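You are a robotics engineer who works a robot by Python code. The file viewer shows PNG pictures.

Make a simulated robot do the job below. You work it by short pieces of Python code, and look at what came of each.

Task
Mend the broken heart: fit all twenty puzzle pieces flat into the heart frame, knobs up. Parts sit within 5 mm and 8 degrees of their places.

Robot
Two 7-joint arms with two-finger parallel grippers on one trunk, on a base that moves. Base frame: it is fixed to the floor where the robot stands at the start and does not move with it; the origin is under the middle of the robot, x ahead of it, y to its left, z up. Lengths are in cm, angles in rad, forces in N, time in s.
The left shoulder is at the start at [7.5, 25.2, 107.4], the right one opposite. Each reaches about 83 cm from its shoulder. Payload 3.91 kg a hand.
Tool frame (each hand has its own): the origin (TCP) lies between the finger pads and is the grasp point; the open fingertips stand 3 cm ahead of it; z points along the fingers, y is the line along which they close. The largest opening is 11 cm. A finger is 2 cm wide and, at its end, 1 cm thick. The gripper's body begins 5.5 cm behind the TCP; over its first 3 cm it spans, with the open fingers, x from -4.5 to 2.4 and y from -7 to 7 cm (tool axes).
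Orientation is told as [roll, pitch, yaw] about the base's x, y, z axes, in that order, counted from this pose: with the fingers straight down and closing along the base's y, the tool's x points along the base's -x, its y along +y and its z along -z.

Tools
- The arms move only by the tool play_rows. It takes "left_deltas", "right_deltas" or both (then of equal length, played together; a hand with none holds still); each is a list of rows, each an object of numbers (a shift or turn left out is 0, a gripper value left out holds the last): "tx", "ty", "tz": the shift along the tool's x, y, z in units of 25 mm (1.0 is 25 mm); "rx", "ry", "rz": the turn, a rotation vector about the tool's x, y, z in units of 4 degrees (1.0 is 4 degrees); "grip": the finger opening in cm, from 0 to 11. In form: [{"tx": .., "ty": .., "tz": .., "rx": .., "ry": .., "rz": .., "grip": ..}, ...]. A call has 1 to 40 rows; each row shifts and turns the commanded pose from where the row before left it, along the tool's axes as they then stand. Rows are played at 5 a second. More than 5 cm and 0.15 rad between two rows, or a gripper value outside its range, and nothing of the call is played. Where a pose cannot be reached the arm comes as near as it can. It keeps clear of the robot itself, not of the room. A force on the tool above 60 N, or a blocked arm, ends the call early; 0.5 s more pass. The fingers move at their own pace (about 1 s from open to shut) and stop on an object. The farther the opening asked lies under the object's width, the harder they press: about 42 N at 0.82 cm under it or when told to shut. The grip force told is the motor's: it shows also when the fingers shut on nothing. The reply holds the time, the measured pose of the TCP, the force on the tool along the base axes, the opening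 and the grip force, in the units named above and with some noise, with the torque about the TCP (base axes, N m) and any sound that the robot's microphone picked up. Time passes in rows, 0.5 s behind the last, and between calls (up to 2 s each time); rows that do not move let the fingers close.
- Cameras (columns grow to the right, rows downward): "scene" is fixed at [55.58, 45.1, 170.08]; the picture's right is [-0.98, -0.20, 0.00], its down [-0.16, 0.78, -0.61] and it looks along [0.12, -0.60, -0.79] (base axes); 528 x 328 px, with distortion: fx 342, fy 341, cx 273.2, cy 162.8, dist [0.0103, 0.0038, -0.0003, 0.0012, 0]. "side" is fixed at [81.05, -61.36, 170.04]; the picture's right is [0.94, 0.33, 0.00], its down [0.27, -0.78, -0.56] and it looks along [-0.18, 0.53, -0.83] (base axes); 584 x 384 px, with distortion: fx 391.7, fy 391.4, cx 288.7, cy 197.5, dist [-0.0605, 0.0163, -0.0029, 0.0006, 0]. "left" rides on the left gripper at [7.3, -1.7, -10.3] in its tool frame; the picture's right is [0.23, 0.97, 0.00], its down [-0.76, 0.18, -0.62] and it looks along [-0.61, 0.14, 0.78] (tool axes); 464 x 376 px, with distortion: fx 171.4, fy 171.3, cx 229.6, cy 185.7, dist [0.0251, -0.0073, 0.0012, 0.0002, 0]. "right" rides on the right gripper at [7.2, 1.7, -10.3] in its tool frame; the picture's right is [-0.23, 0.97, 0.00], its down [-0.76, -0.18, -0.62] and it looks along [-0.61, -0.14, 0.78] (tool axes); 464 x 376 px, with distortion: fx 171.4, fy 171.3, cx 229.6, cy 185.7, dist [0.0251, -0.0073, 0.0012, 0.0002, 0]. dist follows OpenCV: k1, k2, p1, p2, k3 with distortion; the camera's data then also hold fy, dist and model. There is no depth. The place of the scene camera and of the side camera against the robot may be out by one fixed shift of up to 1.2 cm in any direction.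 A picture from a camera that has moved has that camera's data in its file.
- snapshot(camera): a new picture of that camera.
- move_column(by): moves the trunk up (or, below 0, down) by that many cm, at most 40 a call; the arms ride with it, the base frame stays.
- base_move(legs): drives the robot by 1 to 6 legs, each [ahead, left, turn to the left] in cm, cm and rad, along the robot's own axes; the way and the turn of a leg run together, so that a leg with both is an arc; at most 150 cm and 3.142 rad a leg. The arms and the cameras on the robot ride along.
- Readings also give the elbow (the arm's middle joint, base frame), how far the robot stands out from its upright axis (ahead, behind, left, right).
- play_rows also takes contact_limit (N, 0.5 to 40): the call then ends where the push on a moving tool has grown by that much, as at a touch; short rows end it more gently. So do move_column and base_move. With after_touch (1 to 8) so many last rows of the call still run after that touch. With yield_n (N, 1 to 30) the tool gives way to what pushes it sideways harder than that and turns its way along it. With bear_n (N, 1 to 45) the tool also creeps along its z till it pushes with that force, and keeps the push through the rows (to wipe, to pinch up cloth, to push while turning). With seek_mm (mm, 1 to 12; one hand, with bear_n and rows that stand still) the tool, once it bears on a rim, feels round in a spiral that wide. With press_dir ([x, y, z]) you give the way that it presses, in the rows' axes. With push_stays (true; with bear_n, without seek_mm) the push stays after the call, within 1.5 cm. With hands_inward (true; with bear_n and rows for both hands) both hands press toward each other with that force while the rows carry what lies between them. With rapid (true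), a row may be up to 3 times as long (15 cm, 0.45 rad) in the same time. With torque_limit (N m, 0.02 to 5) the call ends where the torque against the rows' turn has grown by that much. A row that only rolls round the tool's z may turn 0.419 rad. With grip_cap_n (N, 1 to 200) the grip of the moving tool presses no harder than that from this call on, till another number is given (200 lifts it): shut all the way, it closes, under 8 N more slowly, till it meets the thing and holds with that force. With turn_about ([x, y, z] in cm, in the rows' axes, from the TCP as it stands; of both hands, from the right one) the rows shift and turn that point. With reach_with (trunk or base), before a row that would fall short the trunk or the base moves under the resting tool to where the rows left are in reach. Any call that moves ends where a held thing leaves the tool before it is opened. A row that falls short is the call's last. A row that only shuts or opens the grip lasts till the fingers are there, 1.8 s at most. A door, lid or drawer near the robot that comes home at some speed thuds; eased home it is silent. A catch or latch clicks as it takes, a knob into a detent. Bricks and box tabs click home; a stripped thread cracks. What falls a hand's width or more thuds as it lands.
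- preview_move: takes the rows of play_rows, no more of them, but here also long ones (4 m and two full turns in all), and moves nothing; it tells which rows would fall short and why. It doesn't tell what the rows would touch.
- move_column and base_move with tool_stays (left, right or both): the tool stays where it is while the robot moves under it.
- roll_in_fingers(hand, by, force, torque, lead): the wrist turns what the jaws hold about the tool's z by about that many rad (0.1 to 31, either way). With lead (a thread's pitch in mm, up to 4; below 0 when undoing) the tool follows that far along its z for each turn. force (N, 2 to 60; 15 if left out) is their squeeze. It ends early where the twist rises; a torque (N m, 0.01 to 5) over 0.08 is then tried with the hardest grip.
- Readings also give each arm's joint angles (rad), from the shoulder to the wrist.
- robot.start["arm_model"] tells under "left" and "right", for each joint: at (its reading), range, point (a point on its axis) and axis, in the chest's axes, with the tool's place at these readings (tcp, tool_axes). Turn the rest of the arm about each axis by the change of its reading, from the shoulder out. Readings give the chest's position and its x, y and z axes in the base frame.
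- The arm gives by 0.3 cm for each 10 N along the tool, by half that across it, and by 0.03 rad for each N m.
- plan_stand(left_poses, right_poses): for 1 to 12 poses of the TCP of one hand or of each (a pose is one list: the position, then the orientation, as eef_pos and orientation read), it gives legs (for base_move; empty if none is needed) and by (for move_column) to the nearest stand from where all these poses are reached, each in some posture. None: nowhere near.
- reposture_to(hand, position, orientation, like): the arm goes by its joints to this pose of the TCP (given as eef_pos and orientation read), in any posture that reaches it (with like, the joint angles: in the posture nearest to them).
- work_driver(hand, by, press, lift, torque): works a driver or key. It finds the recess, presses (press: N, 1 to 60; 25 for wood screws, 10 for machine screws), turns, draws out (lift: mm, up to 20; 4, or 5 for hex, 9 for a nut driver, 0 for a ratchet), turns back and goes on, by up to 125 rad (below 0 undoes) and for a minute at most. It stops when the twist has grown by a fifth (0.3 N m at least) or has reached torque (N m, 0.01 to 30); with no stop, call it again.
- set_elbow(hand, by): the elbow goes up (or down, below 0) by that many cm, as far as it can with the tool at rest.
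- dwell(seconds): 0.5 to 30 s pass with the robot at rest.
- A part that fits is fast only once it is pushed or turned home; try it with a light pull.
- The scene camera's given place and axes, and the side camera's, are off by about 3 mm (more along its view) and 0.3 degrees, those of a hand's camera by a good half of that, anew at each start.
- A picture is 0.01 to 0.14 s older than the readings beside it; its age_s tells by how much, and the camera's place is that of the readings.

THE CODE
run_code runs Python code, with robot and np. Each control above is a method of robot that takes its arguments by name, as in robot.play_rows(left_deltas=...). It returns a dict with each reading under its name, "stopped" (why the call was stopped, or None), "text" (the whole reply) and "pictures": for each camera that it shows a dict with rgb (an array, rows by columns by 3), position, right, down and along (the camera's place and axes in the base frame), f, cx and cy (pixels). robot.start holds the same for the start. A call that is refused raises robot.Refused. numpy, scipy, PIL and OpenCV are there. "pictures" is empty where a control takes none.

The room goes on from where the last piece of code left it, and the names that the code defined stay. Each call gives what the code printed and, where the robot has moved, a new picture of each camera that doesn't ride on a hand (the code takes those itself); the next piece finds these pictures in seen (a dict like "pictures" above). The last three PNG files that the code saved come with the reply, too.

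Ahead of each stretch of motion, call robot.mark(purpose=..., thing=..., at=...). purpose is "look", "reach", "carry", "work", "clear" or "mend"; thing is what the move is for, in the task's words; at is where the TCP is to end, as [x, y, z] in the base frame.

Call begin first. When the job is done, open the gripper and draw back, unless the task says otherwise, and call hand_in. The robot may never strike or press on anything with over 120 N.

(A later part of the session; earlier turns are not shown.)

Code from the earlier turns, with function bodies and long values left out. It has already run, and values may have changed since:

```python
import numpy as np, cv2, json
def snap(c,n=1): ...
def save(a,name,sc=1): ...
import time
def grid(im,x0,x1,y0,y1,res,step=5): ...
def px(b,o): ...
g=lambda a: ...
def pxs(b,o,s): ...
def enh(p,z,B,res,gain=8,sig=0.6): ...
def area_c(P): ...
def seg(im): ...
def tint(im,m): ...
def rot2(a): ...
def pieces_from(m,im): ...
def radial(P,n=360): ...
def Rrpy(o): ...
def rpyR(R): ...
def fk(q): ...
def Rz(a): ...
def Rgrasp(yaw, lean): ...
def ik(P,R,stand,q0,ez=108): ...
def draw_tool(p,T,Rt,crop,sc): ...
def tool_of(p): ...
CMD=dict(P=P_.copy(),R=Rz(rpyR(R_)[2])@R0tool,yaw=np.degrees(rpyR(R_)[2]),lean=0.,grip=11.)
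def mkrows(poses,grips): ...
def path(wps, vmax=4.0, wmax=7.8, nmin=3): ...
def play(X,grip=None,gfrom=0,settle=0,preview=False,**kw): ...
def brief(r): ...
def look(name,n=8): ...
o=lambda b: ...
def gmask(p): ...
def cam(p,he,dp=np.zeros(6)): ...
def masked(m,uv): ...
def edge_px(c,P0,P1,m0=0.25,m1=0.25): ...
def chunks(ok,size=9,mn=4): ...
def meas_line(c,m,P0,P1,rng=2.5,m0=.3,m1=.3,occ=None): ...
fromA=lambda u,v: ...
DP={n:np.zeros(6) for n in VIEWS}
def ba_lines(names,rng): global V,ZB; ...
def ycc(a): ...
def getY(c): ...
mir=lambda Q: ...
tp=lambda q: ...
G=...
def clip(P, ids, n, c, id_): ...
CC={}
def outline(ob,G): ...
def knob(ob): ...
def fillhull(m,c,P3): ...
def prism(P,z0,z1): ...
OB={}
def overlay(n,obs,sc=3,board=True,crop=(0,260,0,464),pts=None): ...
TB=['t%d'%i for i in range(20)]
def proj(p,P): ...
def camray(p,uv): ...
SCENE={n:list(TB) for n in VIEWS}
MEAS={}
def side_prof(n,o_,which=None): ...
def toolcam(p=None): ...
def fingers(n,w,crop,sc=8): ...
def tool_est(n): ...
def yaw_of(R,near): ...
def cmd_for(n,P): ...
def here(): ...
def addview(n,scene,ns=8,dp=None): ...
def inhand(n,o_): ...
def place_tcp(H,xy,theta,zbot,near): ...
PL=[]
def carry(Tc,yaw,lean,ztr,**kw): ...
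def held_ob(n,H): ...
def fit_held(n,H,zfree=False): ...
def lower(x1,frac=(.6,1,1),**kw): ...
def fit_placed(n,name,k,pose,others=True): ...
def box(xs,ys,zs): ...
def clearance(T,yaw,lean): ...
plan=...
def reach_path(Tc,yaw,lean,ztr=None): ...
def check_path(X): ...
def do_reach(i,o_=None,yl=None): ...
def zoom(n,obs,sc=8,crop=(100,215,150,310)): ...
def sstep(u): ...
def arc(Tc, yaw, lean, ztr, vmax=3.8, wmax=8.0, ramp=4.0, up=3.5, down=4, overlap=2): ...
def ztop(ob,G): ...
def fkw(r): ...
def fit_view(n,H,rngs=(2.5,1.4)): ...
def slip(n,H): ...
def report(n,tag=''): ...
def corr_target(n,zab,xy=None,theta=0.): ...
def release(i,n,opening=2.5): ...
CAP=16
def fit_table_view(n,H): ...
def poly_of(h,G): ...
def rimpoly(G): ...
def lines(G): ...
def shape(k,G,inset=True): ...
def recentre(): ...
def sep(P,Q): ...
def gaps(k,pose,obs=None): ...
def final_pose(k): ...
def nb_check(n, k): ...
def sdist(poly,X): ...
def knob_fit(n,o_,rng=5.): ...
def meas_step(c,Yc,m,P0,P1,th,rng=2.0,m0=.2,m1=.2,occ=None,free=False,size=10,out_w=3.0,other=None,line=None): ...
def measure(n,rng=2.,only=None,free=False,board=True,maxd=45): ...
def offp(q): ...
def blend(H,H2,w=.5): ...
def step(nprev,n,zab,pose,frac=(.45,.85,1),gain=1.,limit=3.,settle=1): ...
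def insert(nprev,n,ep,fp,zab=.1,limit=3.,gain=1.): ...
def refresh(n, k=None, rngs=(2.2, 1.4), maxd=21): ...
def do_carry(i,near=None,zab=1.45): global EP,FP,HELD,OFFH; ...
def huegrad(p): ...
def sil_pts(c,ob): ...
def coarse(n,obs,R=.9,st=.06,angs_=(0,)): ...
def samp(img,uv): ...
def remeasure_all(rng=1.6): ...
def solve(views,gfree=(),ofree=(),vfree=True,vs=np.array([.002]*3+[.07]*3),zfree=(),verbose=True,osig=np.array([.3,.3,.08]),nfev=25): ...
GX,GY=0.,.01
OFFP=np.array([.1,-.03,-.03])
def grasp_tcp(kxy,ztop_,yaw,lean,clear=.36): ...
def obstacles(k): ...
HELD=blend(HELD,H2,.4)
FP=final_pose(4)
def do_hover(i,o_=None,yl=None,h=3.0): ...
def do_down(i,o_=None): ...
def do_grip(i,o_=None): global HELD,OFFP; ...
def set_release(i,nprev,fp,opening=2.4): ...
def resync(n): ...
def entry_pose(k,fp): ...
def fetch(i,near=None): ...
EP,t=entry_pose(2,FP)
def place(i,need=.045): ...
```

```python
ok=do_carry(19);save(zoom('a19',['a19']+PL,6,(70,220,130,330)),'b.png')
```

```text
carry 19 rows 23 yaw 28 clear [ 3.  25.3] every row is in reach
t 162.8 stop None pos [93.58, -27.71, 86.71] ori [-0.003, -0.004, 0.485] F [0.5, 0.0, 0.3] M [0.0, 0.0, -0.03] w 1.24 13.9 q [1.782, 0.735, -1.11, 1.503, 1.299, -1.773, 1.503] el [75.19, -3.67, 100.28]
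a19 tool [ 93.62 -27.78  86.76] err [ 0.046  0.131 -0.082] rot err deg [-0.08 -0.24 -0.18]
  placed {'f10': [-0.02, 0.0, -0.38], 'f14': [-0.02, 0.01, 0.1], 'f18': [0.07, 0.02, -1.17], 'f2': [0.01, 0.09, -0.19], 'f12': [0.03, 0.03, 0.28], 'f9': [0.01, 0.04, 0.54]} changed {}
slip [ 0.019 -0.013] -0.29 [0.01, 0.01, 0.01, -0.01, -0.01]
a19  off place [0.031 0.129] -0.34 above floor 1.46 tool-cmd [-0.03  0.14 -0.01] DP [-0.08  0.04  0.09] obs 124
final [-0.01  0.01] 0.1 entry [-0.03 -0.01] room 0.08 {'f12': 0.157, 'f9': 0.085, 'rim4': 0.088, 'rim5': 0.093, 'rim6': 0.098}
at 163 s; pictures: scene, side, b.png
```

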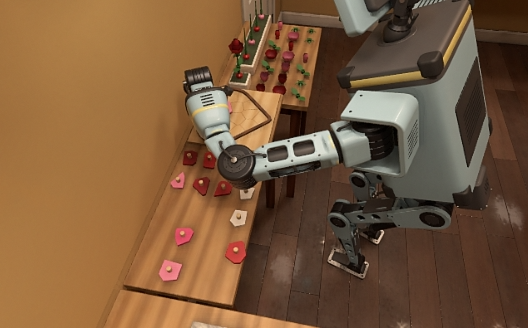

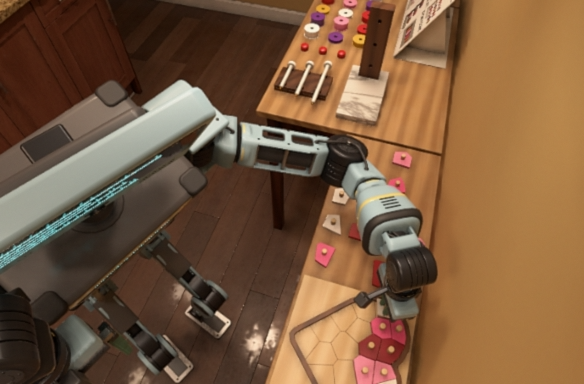

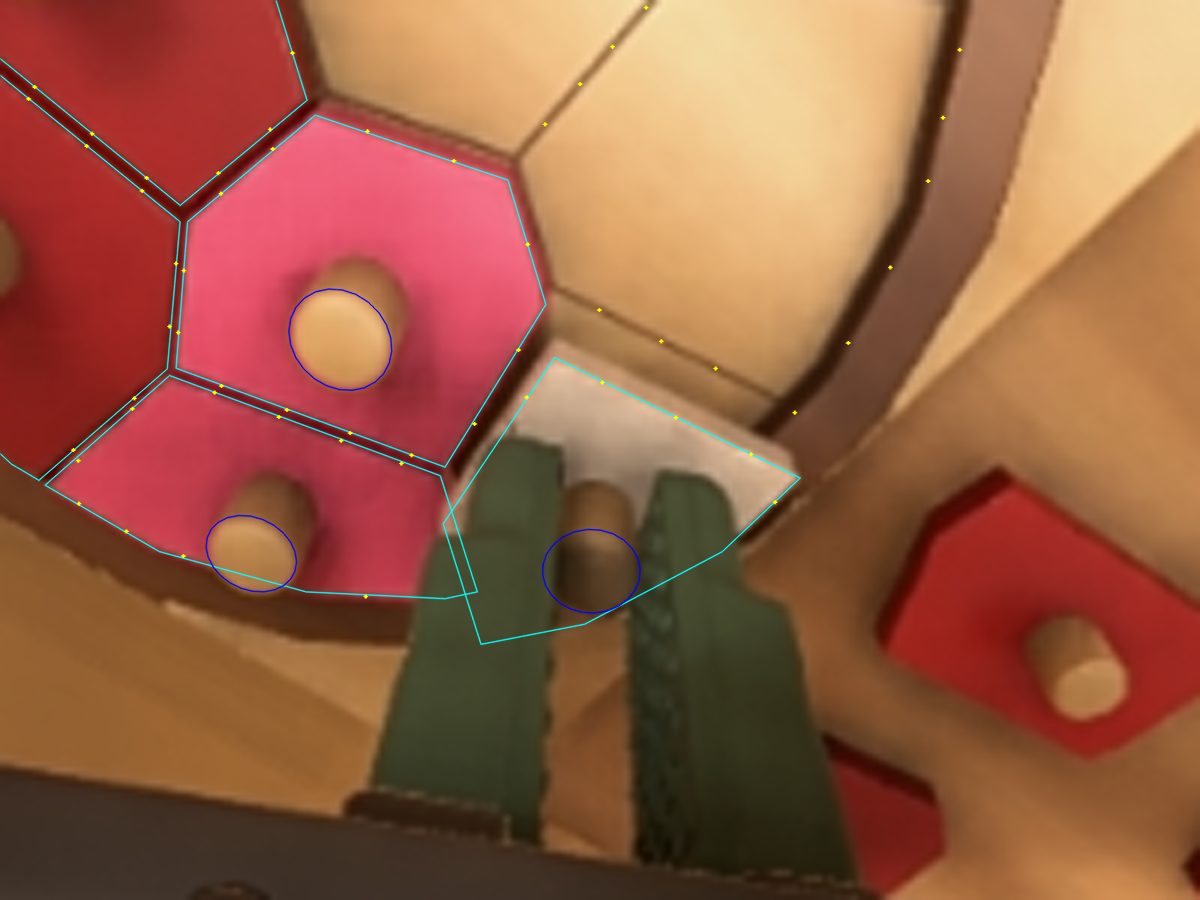

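```python
def do_grip(i,o_=None):
    global HELD,OFFP
    o_=o_ or 't%d'%i;r=play(here(),grip=0.0,grip_cap_n=CAP);print('grip',r['left_grip_width'],r['left_grasp_force'],r['left_contact_force'])
    assert .9<r['left_grip_width']<1.45
    n='g'+o_[1:]+('u' if o_[0]=='u' else '');OB[n]=dict(k=OB[o_]['k'],pose=OB[o_]['pose'].copy(),z='t');TB.remove(o_);addview(n,TB+PL+[n],10)
    s,sc=coarse(n,[n]+TB,.5,.05);DP[n][3:5]-=s[:2];bd=OB[n]['pose'][1]<-5
    for rng in (2.5,1.8,1.3): measure(n,rng,board=bd,only=TB+[n]+(PL if bd else []),maxd=28);solve([n],ofree=[n],verbose=False)
    HELD=inhand(n,n);P,R=tool_est(n);off=P-CMD['P'];OFFP=.5*OFFP+.5*off;kk=R.T@(np.r_[knob(OB[n]),G['zt']+G['th']+1]-P);e=[q['e'] for q in MEAS[n] if q['o']==n];mv=OB[n]['pose']-OB[o_]['pose']
    print(n,'obs',len(MEAS[n]),'DP',np.degrees(DP[n][:3]).round(2),DP[n][3:].round(2),'tool-cmd',off.round(2),'knob in tool',kk.round(2),'moved',mv.round(3),'sd',OB[n]['sd'].round(3),'res',np.round(e,2).tolist())
    assert abs(kk[1]-GY)<.12 and np.abs(mv[:2]).max()<.25 and len(e)>=5
    return n
place(19);plan[1]=(95,0);ok=fetch(1,near=-85)
```

```text
b19_0 tool [ 93.49 -28.07  86.37] err [-0.027 -0.023 -0.04 ] rot err deg [-0.12  0.25 -0.22]
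b19_0 F [1.4, -0.2, 0.4] off place [-0.031 -0.112] 0.16 above floor 1.02 tool-cmd [-0.03  0.04 -0.02] DP [-0.    0.09  0.03] obs 120
   aim error [-0.003 -0.099] gaps {'f12': 0.1, 'f9': -0.011, 'rim4': 0.188, 'rim5': 0.188, 'rim6': 0.177}
b19_1 tool [ 93.5  -27.88  86.29] err [-0.017  0.097 -0.128] rot err deg [-0.15  0.27 -0.08]
b19_1 F [0.7, 0.7, 0.0] off place [ 0.047 -0.007] 0.15 above floor 1.04 tool-cmd [ 0.04  0.08 -0.01] DP [0.05 0.02 0.13] obs 119
   aim error [0.075 0.006] gaps {'f12': 0.104, 'f9': 0.083, 'rim4': 0.085, 'rim5': 0.065, 'rim6': 0.047}
c19 tool [ 93.33 -27.88  85.53] err [-0.13   0.089  0.059] rot err deg [-0.13  0.25 -0.01]
c19 F [0.2, 0.3, 0.3] off place [-0.174  0.017] 0.14 above floor 0.13 tool-cmd [-0.12  0.09  0.02] DP [ 0.01  0.03 -0.03] obs 112
   aim error [-0.166  0.01 ] gaps {'f12': 0.292, 'f9': 0.133, 'rim4': 0.057, 'rim5': 0.105, 'rim6': 0.157}
e19 tool [ 93.44 -27.92  85.37] err [-0.14   0.055  0.044] rot err deg [-0.13  0.21 -0.05]
e19 F [-1.4, -0.4, 3.3] off place [-0.089  0.037] 0.14 above floor 0.06 tool-cmd [-0.15  0.11  0.1 ] DP [-0.    0.08  0.07] obs 114
r19 tool [ 93.36 -27.93  85.19] err [-0.221  0.046 -0.131] rot err deg [-0.12  0.27 -0.16]
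reach 1 rows 16 clear [ 3.  25.1] every row is in reach
t 171.1 stop None pos [90.97, -18.22, 87.2] ori [0.0, -0.001, 1.655] F [-0.4, 0.3, 0.0] M [0.01, -0.02, -0.01] w 3.01 0.1 q [1.667, 0.997, -0.988, 1.702, 1.349, -1.791, 2.604] el [71.2, 4.31, 100.04]
h1 tool [ 90.96 -18.08  87.19] err [-0.045  0.368 -0.011] rot err deg [ 0.21 -0.08 -0.19]
coarse [0.05 0.05 0.  ] [ 0.    0.   -0.03] 0.058
h1 obs 53 DP [ 0.04 -0.07  0.02] tool-cmd [-0.03  0.3   0.02] piece moved [-0.012  0.014 -0.011] res [0.01, -0.01, 0.01, 0.01, 0.01, -0.02, 0.01, 0.0, -0.01, 0.01, -0.05, 0.02]
down F [-1.5, -0.1, 0.9]
grip 1.16 16.0 [-0.7, 0.3, -0.3]
g1 tool [ 90.85 -18.62  83.94] err [-0.113  0.078 -0.181] rot err deg [ 0.25 -0.07 -0.18]
g1 obs 55 DP [ 0.17 -0.04 -0.09] [-0.03  0.03  0.08] tool-cmd [-0.12  0.14 -0.08] knob in tool [-0.13  0.02  2.27] moved [-0.107 -0.01  -0.012] sd [0.014 0.008 0.007] res [0.0, 0.01, -0.01, 0.01, 0.01, -0.01, -0.01, -0.0, 0.0]
carry 1 rows 32 yaw -84 clear [4.4 7.5] every row is in reach
t 180.9 stop None pos [91.51, -48.78, 86.75] ori [0.002, -0.005, -1.471] F [0.2, -0.9, -0.2] M [-0.01, 0.04, -0.01] w 1.18 15.8 q [1.946, 0.195, -1.3, 1.054, 1.306, -1.684, -0.312] el [76.36, -21.79, 102.77]
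a1 tool [ 91.49 -48.62  86.68] err [-0.146  0.251 -0.02 ] rot err deg [-0.19 -0.19  0.03]
  placed {'f10': [-0.02, -0.01, -0.55], 'f18': [0.09, 0.01, -1.05], 'f2': [0.03, 0.08, -0.15], 'f16': [-0.01, 0.04, -0.75], 'f8': [0.01, 0.07, 0.19]} changed {}
slip [-0.007  0.009] 0.52 [0.06, 0.03, -0.0, 0.02, -0.03, -0.01, 0.0, -0.0, 0.02]
a1  off place [-0.144  0.078] 0.29 above floor 1.51 tool-cmd [-0.16  0.1   0.05] DP [ 0.02 -0.13  0.06] obs 138
final [ 0.01 -0.  ] 0.1 entry [0.01 0.02] room 0.09 {'f10': 0.1, 'f8': 0.149, 'rim18': 0.089, 'rim19': 0.091, 'rim20': 0.094}
at 181 s; pictures: scene, side, a.png, b.png
```

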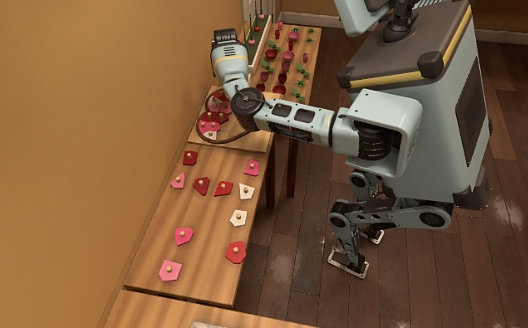

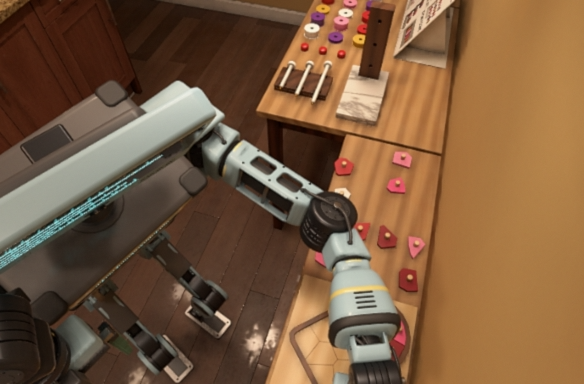

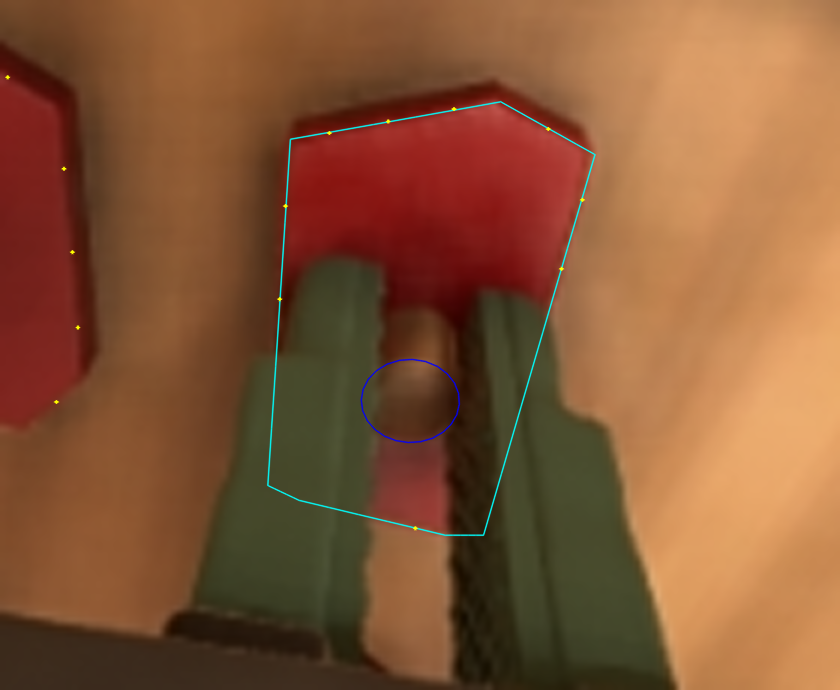

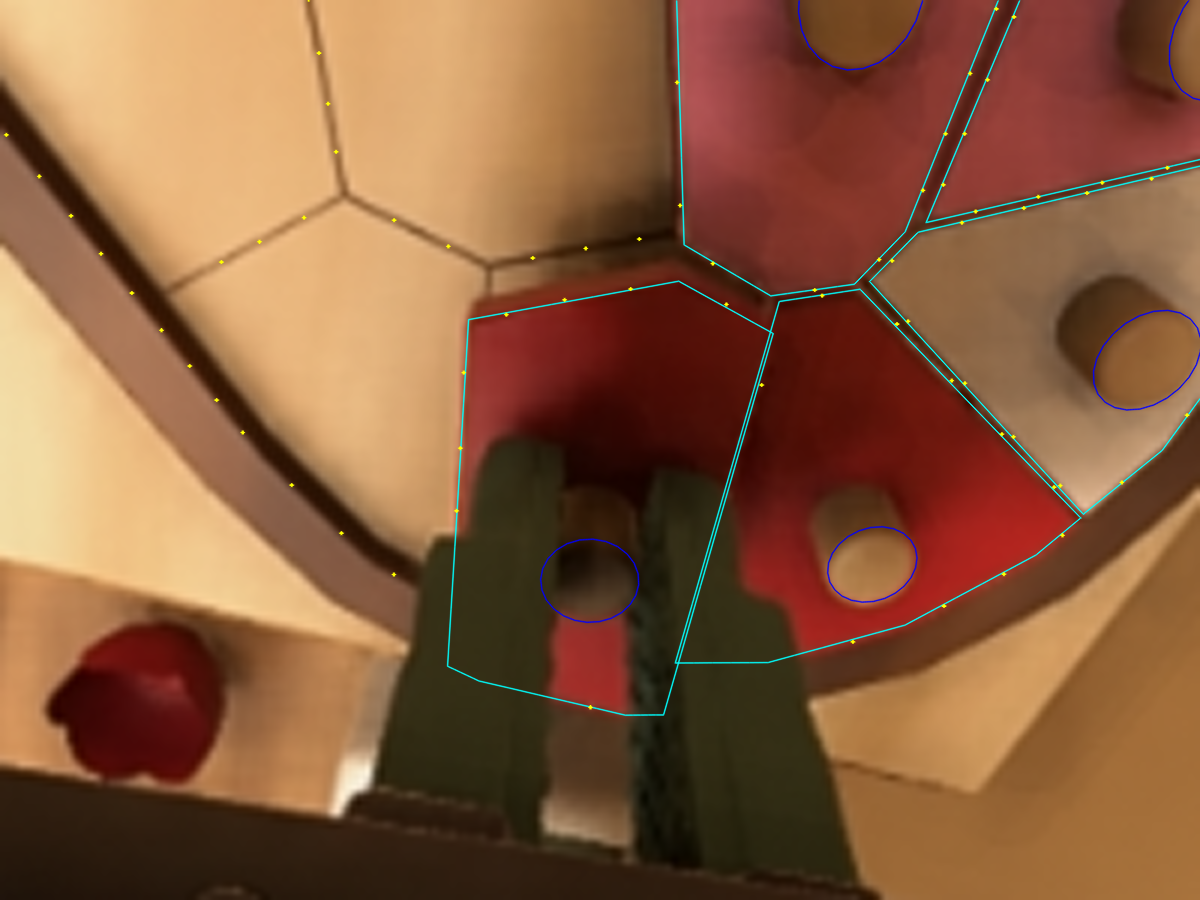

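```python
place(1);plan[0]=(-10,16);ok=fetch(0)
```

```text
b1_0 tool [ 91.58 -48.81  86.08] err [-0.212  0.128 -0.133] rot err deg [-0.17 -0.08  0.32]
b1_0 F [0.0, 0.3, -0.2] off place [-0.02   0.007] 0.33 above floor 0.95 tool-cmd [-0.19  0.09 -0.03] DP [ 0.04 -0.02  0.09] obs 126
   aim error [-0.031 -0.01 ] gaps {'f10': 0.111, 'f8': 0.179, 'rim18': 0.091, 'rim19': 0.078, 'rim20': 0.074}
c1 tool [ 91.64 -48.87  85.36] err [-0.185  0.076 -0.01 ] rot err deg [-0.24 -0.18  0.1 ]
c1 F [0.1, -0.1, 0.0] off place [-0.016 -0.067] -0.19 above floor 0.15 tool-cmd [-0.22  0.03  0.01] DP [-0.   -0.04  0.02] obs 129
   aim error [-0.027 -0.065] gaps {'f10': 0.191, 'f8': 0.174, 'rim18': 0.013, 'rim19': 0.003, 'rim20': 0.006}
e1 tool [ 91.56 -48.79  85.25] err [-0.264  0.157  0.046] rot err deg [-0.22 -0.2  -0.19]
e1 F [1.1, -0.1, 2.0] off place [-0.022 -0.068] -0.18 above floor 0.01 tool-cmd [-0.22  0.03  0.05] DP [ 0.07 -0.11 -0.01] obs 128
r1 tool [ 91.59 -49.    85.09] err [-0.238 -0.058 -0.105] rot err deg [-0.15 -0.14 -0.14]
reach 0 rows 17 clear [2.  7.5] every row is in reach
t 188.4 stop None pos [97.11, -17.71, 87.18] ori [-0.004, -0.281, -0.17] F [-0.2, 0.8, 0.6] M [0.03, 0.04, 0.01] w 3.01 0.2 q [1.728, 1.035, -1.098, 1.656, 1.204, -1.506, 0.721] el [70.81, 5.36, 101.37]
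h0 tool [ 97.14 -17.76  87.3 ] err [ 0.008  0.074 -0.067] rot err deg [-0.18  0.08  0.15]
coarse [ 0.1  -0.05  0.  ] [0.   0.   0.03] 0.058
h0 obs 42 DP [-0.03  0.11 -0.05] tool-cmd [-0.03  0.18 -0.12] piece moved [-0.009  0.003  0.002] res [0.02, 0.01, 0.01, 0.02, -0.0, -0.01, -0.0, -0.0, -0.01, 0.01]
down F [0.4, 0.4, 0.4]
grip 1.16 16.9 [-0.7, 0.5, 0.0]
g0 tool [ 96.94 -17.85  84.28] err [-0.125  0.074 -0.134] rot err deg [-0.19  0.05  0.16]
g0 obs 74 DP [ 0.02  0.12 -0.13] [ 0.05 -0.    0.04] tool-cmd [-0.09  0.05 -0.12] knob in tool [-0.04  0.01  2.63] moved [-0.014 -0.141  0.001] sd [0.009 0.01  0.007] res [0.02, 0.0, -0.0, 0.0, -0.01, -0.01, -0.0, 0.01, -0.01, 0.0]
carry 0 rows 17 yaw 0 clear [ 2.1 11. ] every row is in reach
t 195.3 stop None pos [87.72, -43.72, 86.76] ori [-0.001, -0.28, -0.004] F [1.4, 0.1, -0.3] M [0.02, 0.01, 0.01] w 1.16 17.3 q [1.824, 0.424, -1.246, 1.639, 1.028, -1.745, 1.424] el [76.9, -13.93, 99.36]
a0 tool [ 87.69 -43.68  86.8 ] err [-0.105  0.127 -0.124] rot err deg [-0.02 -0.13 -0.03]
  placed {'f1': [-0.04, -0.07, -0.13]} changed {}
slip [0.034 0.009] 0.11 [0.01, -0.0, 0.0, -0.0, -0.02, -0.02, 0.0, 0.01]
a0  off place [-0.165 -0.05 ] -0.3 above floor 1.36 tool-cmd [-0.22  0.05 -0.07] DP [-0.13 -0.06  0.04] obs 153
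final [-0.   -0.01] -0.3 entry [-0.04 -0.03] room 0.17 {'f10': 0.168, 'f1': 0.173}
at 195 s; pictures: scene, side, a.png, b.png
```

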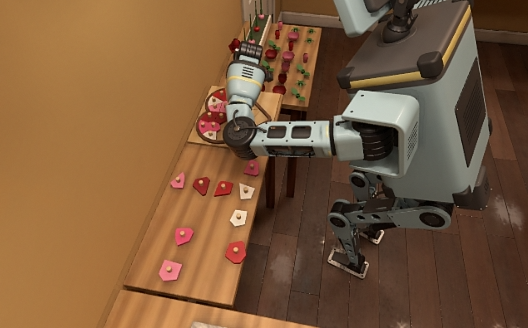

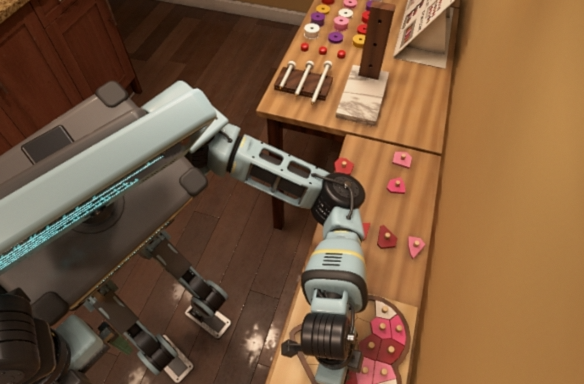

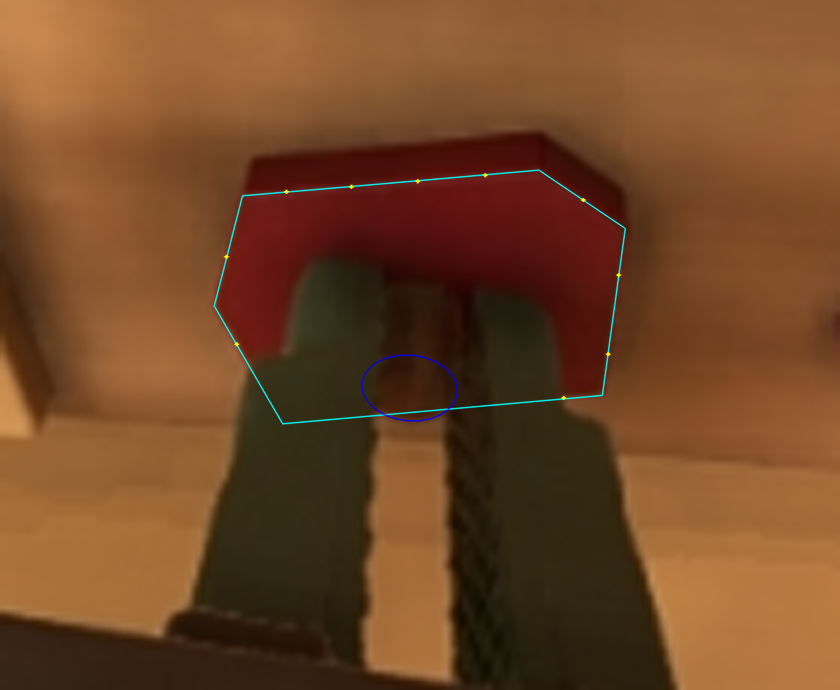

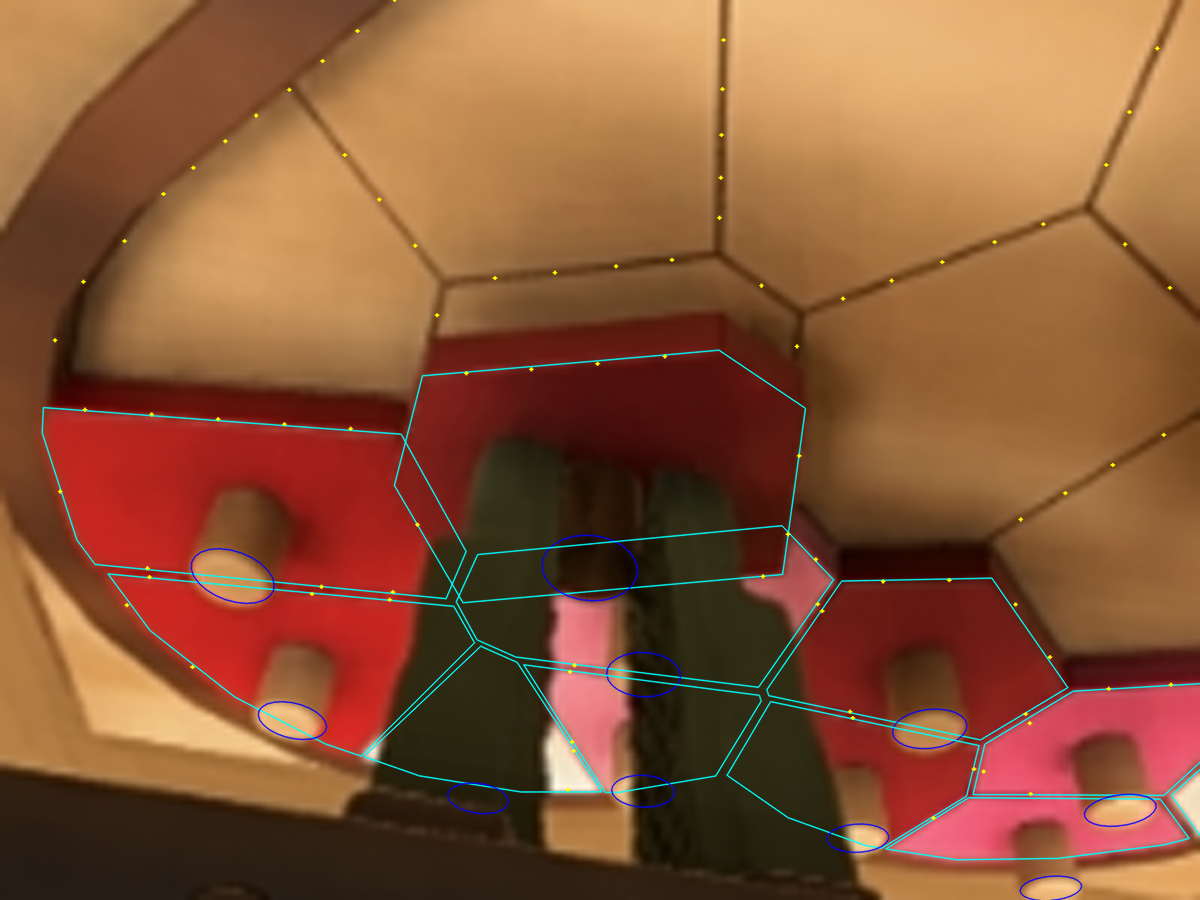

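```python
place(0);ok=fetch(4)
```

```text
c0 tool [ 87.84 -43.67  85.56] err [-0.121  0.11  -0.095] rot err deg [-0.15 -0.13  0.06]
c0 F [0.3, 0.3, 0.0] off place [0.081 0.073] -0.31 above floor 0.16 tool-cmd [-0.14  0.14 -0.01] DP [-0.04  0.04  0.07] obs 147
   aim error [0.083 0.087] gaps {'f10': 0.012, 'f1': 0.209}
e0 tool [ 87.87 -43.72  85.42] err [-0.025  0.122 -0.058] rot err deg [-0.   -0.12  0.12]
e0 F [-0.3, 1.3, 1.3] off place [ 0.034 -0.012] -0.27 above floor -0.02 tool-cmd [-0.13  0.11 -0.01] DP [-0.12  0.02  0.04] obs 145
r0 tool [ 87.93 -43.87  85.42] err [ 0.028 -0.028 -0.058] rot err deg [-0.06 -0.13  0.04]
reach 4 rows 18 clear [ 1.8 10.9] every row is in reach
t 202.5 stop None pos [97.22, -7.83, 87.34] ori [0.001, -0.318, -0.24] F [-0.6, 0.2, 0.5] M [-0.02, -0.01, -0.03] w 2.97 0.0 q [1.665, 1.265, -1.068, 1.662, 1.302, -1.367, 0.466] el [65.89, 10.78, 103.12]
h4 tool [97.04 -7.9  87.27] err [-0.136  0.044 -0.12 ] rot err deg [-0.03 -0.22  0.35]
coarse [-0.05 -0.1   0.  ] [0. 0. 0.] 0.049
h4 obs 24 DP [0.03 0.1  0.03] tool-cmd [-0.1   0.17 -0.08] piece moved [-0.041  0.    -0.005] res [-0.03, 0.01, 0.05, -0.03, 0.01, -0.01, 0.0, 0.01, -0.0, -0.05, -0.08]
down F [0.6, -0.2, 0.2]
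grip 1.18 14.4 [-0.5, 0.0, 0.3]
g4 tool [96.9  -7.86 84.4 ] err [-0.245  0.184  0.015] rot err deg [ 0.01 -0.19 -0.12]
g4 obs 29 DP [-0.01 -0.04  0.15] [ 0.09  0.02 -0.14] tool-cmd [-0.15  0.23 -0.12] knob in tool [-0.04  0.01  2.64] moved [0.024 0.048 0.021] sd [0.016 0.025 0.006] res [-0.05, 0.0, 0.16, 0.04, 0.02, -0.01, 0.02, 0.03, 0.01, -0.02]
carry 4 rows 21 yaw 20 clear [1.8 5.9] every row is in reach
t 209.9 stop None pos [87.03, -49.35, 86.84] ori [-0.004, -0.316, 0.356] F [0.5, 0.7, 0.5] M [-0.03, 0.0, -0.02] w 1.18 13.7 q [1.927, 0.22, -1.382, 1.417, 1.052, -1.766, 1.813] el [76.71, -20.72, 101.95]
a4 tool [ 86.92 -49.21  86.86] err [-0.298  0.179 -0.076] rot err deg [-0.05 -0.26  0.03]
  placed {} changed {}
slip [0.005 0.01 ] -0.44 [-0.02, 0.02, 0.05, 0.01, 0.01, -0.01]
a4  off place [-0.088  0.037] -0.32 above floor 1.41 tool-cmd [-0.24  0.06 -0.07] DP [ 0.04 -0.11 -0.02] obs 107
final [-0.02  0.  ] -0.1 entry [-0.02  0.04] room 0.09 {'f1': 0.103, 'f0': 0.093, 'rim20': 0.11, 'rim21': 0.097, 'rim22': 0.096}
at 210 s; pictures: scene, side, a.png, b.png
```

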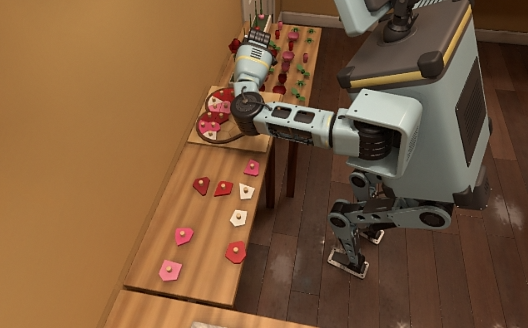

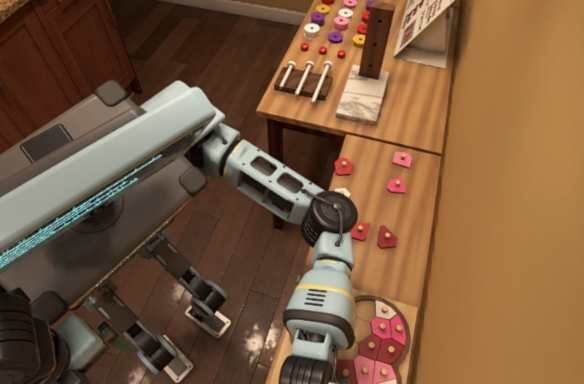

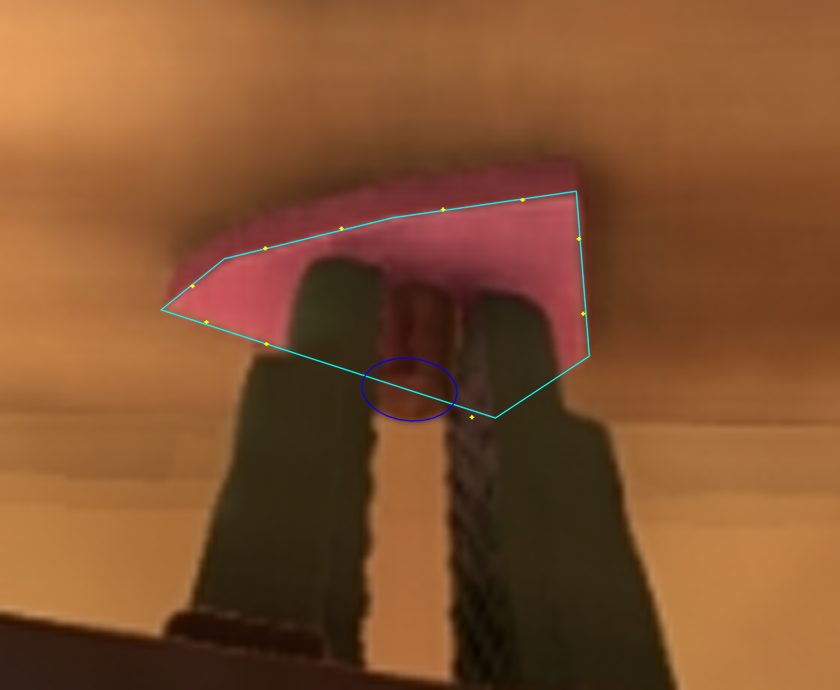

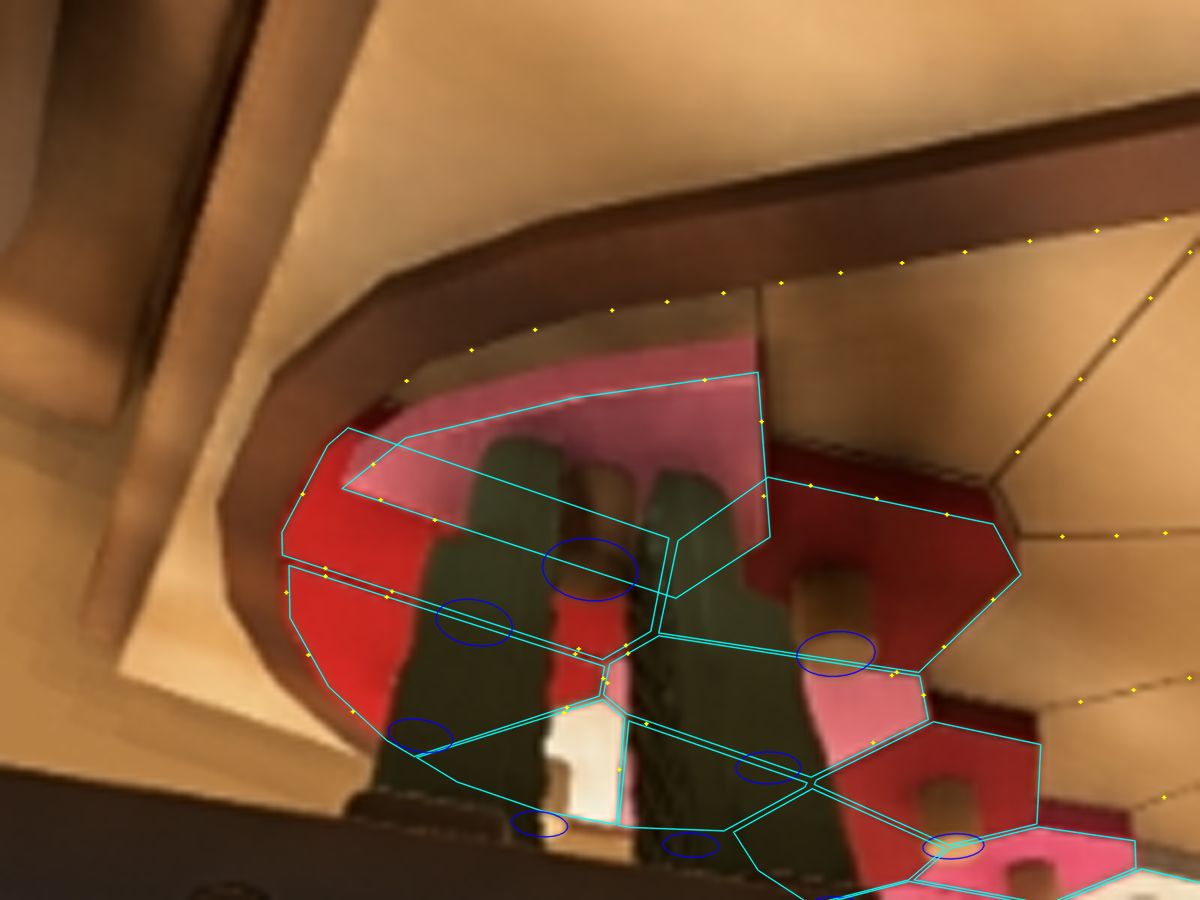

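```python
HV2=['h4','g4','h1','g1','h8','g8','h12','g12','h19','h16u','g16u','h2','g2','h18','h9','g9','h0','g0','pr16','h16','h10']
t=time.time();G['hp'][3]=G['hl'][3]+[-.02,.06]
for it in range(2):
    for n in HV2: measure(n,1.8,only=[q for q in SCENE[n] if q[0] in 'tug'],board=n in('h2','g2','h1','g1','h0','g0'),maxd=26)
    obs_=sorted({q['o'] for n in HV2 for q in MEAS[n] if q['o']})
    solve(HV2,('hp',),obs_,nfev=4,verbose=False);print(time.time()-t,G['hp'].round(2).tolist())
print((G['hp']-G['hl']).round(2).tolist())
old=CC[12].copy();recentre();print(CC[12]-old)
print(np.round([q['e'] for q in MEAS['g4'] if q['o']=='g4'],2),np.round([q['e'] for q in MEAS['h4'] if q['o']=='t4'],2),OB['g4']['pose']-OB['t4']['pose'])
HELD=inhand('g4','g4');fit_view('a4',HELD);s,H2,e=slip('a4',HELD);print(s.round(3),np.round(e,2));HELD=blend(HELD,H2,.3);OB['a4']=held_ob('a4',HELD);report('a4')
FP=final_pose(12);EP,t=entry_pose(12,FP);print((FP[:2]-CC[12]).round(2),(EP[:2]-CC[12]).round(2),gaps(12,EP))
save(zoom('g4',['g4'],8,(100,215,160,300)),'a.png')
```

```text
17.665993452072144 [[0.04, 0.0], [0.35, 0.78], [10.54, 11.02], [12.53, 12.44], [14.86, 13.21], [17.29, 13.2], [19.62, 12.47], [21.63, 11.0], [22.99, 9.11], [23.85, 6.82], [23.85, 4.27], [23.06, 1.94], [21.62, -0.0]]
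34.05110955238342 [[0.02, 0.0], [0.38, 0.82], [10.53, 11.01], [12.52, 12.44], [14.87, 13.21], [17.27, 13.2], [19.6, 12.48], [21.64, 10.99], [22.99, 9.1], [23.85, 6.83], [23.85, 4.24], [23.06, 1.92], [21.62, -0.0]]
[[0.02, 0.0], [0.1, 0.11], [-0.08, -0.04], [-0.01, 0.04], [-0.01, 0.03], [-0.07, 0.05], [-0.01, 0.07], [0.05, 0.01], [-0.03, 0.09], [0.09, 0.12], [0.1, -0.05], [0.06, -0.01], [0.07, -0.0]]
[-0.02246448  0.04737128]
[ 0.02  0.05  0.07 -0.02  0.   -0.   -0.    0.02  0.02  0.  ] [-0.    0.01  0.03 -0.01 -0.02 -0.02  0.01  0.01  0.03  0.03  0.  ] [-0.04273314  0.02011381  0.0041617 ]
[0.02  0.035 0.008] [-0.    0.03 -0.   -0.01  0.02 -0.1   0.05]
a4  off place [-0.09   0.004] -1.68 above floor 1.42 tool-cmd [-0.24  0.06 -0.07] DP [ 0.04 -0.11 -0.02] obs 108
[-0.02  0.  ] [-0.02  0.04] {'f1': 0.104, 'f0': 0.093, 'rim20': 0.108, 'rim21': 0.099, 'rim22': 0.096}
at 210 s; pictures: a.png
```

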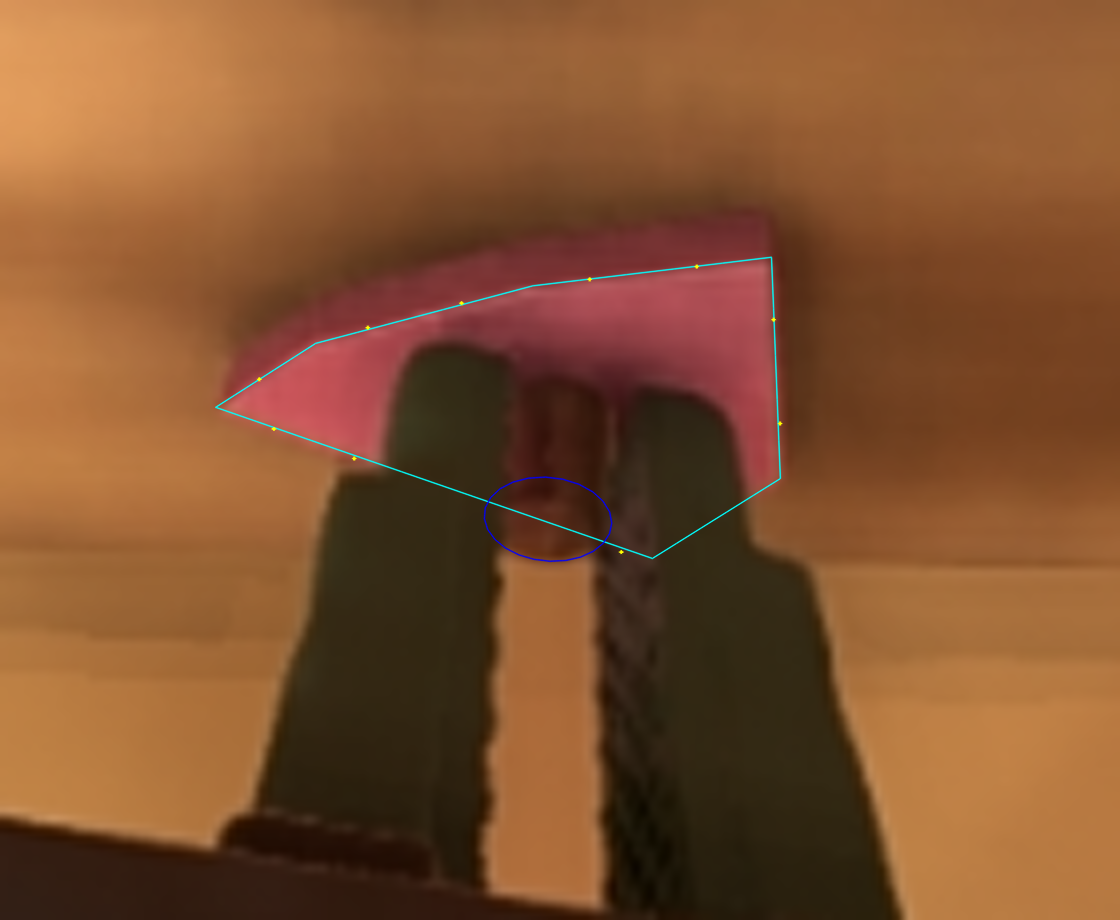

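```python
place(4);plan[11]=(15,0);ok=fetch(11)
```

```text
b4_0 tool [ 87.08 -49.32  86.59] err [-0.227  0.049  0.046] rot err deg [-0.13 -0.22 -0.13]
b4_0 F [-0.5, 0.2, -0.7] off place [-0.015  0.051] -0.28 above floor 1.09 tool-cmd [-0.24  0.06 -0.02] DP [-0.03  0.03 -0.08] obs 100
   aim error [0.002 0.006] gaps {'f1': 0.099, 'f0': 0.09, 'rim20': 0.105, 'rim21': 0.099, 'rim22': 0.102}
c4 tool [ 87.26 -49.39  85.6 ] err [-0.044  0.02   0.035] rot err deg [-0.08 -0.28  0.17]
c4 F [-0.2, 0.1, 0.0] off place [ 0.053 -0.023] 0.23 above floor 0.06 tool-cmd [-0.17  0.03 -0.06] DP [-0.12  0.02 -0.09] obs 99
   aim error [ 0.07  -0.028] gaps {'f1': 0.028, 'f0': 0.146, 'rim20': 0.074, 'rim21': 0.084, 'rim22': 0.086}
e4 tool [ 87.05 -49.28  85.44] err [-0.202  0.11  -0.041] rot err deg [-0.17 -0.19 -0.07]
e4 F [-0.2, -0.1, 1.0] off place [0.021 0.062] -0.32 above floor 0.02 tool-cmd [-0.15  0.1  -0.01] DP [ 0.03 -0.01 -0.  ] obs 98
r4 tool [ 87.15 -49.22  85.42] err [-0.105  0.173 -0.056] rot err deg [-0.12 -0.26 -0.16]
reach 11 rows 21 clear [12.1  5.9] every row is in reach
t 218.5 stop None pos [76.03, 0.51, 86.96] ori [0.004, 0.0, 0.266] F [-0.6, -0.7, -0.2] M [-0.01, 0.01, 0.0] w 2.97 0.0 q [1.754, 1.808, -1.332, 2.18, 1.573, -1.433, 0.986] el [51.1, 18.33, 110.26]
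h11 tool [75.99  0.59 86.99] err [-0.121  0.14  -0.247] rot err deg [0.13 0.04 0.19]
coarse [-0.05 -0.05  0.  ] [0.15 0.   0.  ] 0.032
h11 obs 64 DP [0.05 0.03 0.11] tool-cmd [-0.09  0.19 -0.14] piece moved [-0.007  0.012 -0.004] res [-0.01, 0.01, 0.01, -0.01, 0.01, 0.0, 0.0, 0.01, 0.0, 0.0, 0.01]
down F [0.3, 0.4, -0.4]
grip 1.17 13.3 [0.0, 0.4, 0.3]
g11 tool [75.92  0.47 84.21] err [-0.157  0.046 -0.073] rot err deg [0.2  0.06 0.25]
g11 obs 53 DP [-0.02  0.07  0.07] [ 0.13 -0.02  0.1 ] tool-cmd [-0.05  0.03  0.01] knob in tool [0.   0.03 2.52] moved [ 0.034 -0.129 -0.001] sd [0.007 0.013 0.005] res [-0.02, -0.02, -0.01, 0.01, -0.0, 0.0, -0.0, -0.0, 0.03, 0.01]
carry 11 rows 19 yaw -14 clear [ 7.5 20.1] every row is in reach
t 225.7 stop None pos [89.51, -33.42, 86.91] ori [-0.001, -0.005, -0.238] F [0.3, 0.2, 0.5] M [0.0, 0.01, 0.0] w 1.17 13.5 q [1.887, 0.679, -1.283, 1.607, 1.389, -1.71, 0.991] el [75.96, -5.81, 101.97]
a11 tool [ 89.23 -33.4   86.96] err [-0.229  0.302 -0.03 ] rot err deg [-0.11 -0.27  0.28]
  placed {'f10': [-0.01, -0.0, -0.49], 'f0': [0.01, 0.02, -0.52]} changed {}
slip [ 0.003 -0.02 ] -0.04 [-0.06, 0.03, -0.0, 0.01, 0.0, 0.0, -0.0, 0.01, 0.01, 0.03]
a11  off place [0.023 0.151] 0.28 above floor 1.40 tool-cmd [-0.14  0.2  -0.1 ] DP [ 0.1  -0.09 -0.06] obs 155
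final [-0.  0.] 0.1 entry [-0.04  0.02] room 0.17 {'f14': 0.172, 'f9': 0.185}
at 226 s; pictures: scene, side, a.png, b.png
```

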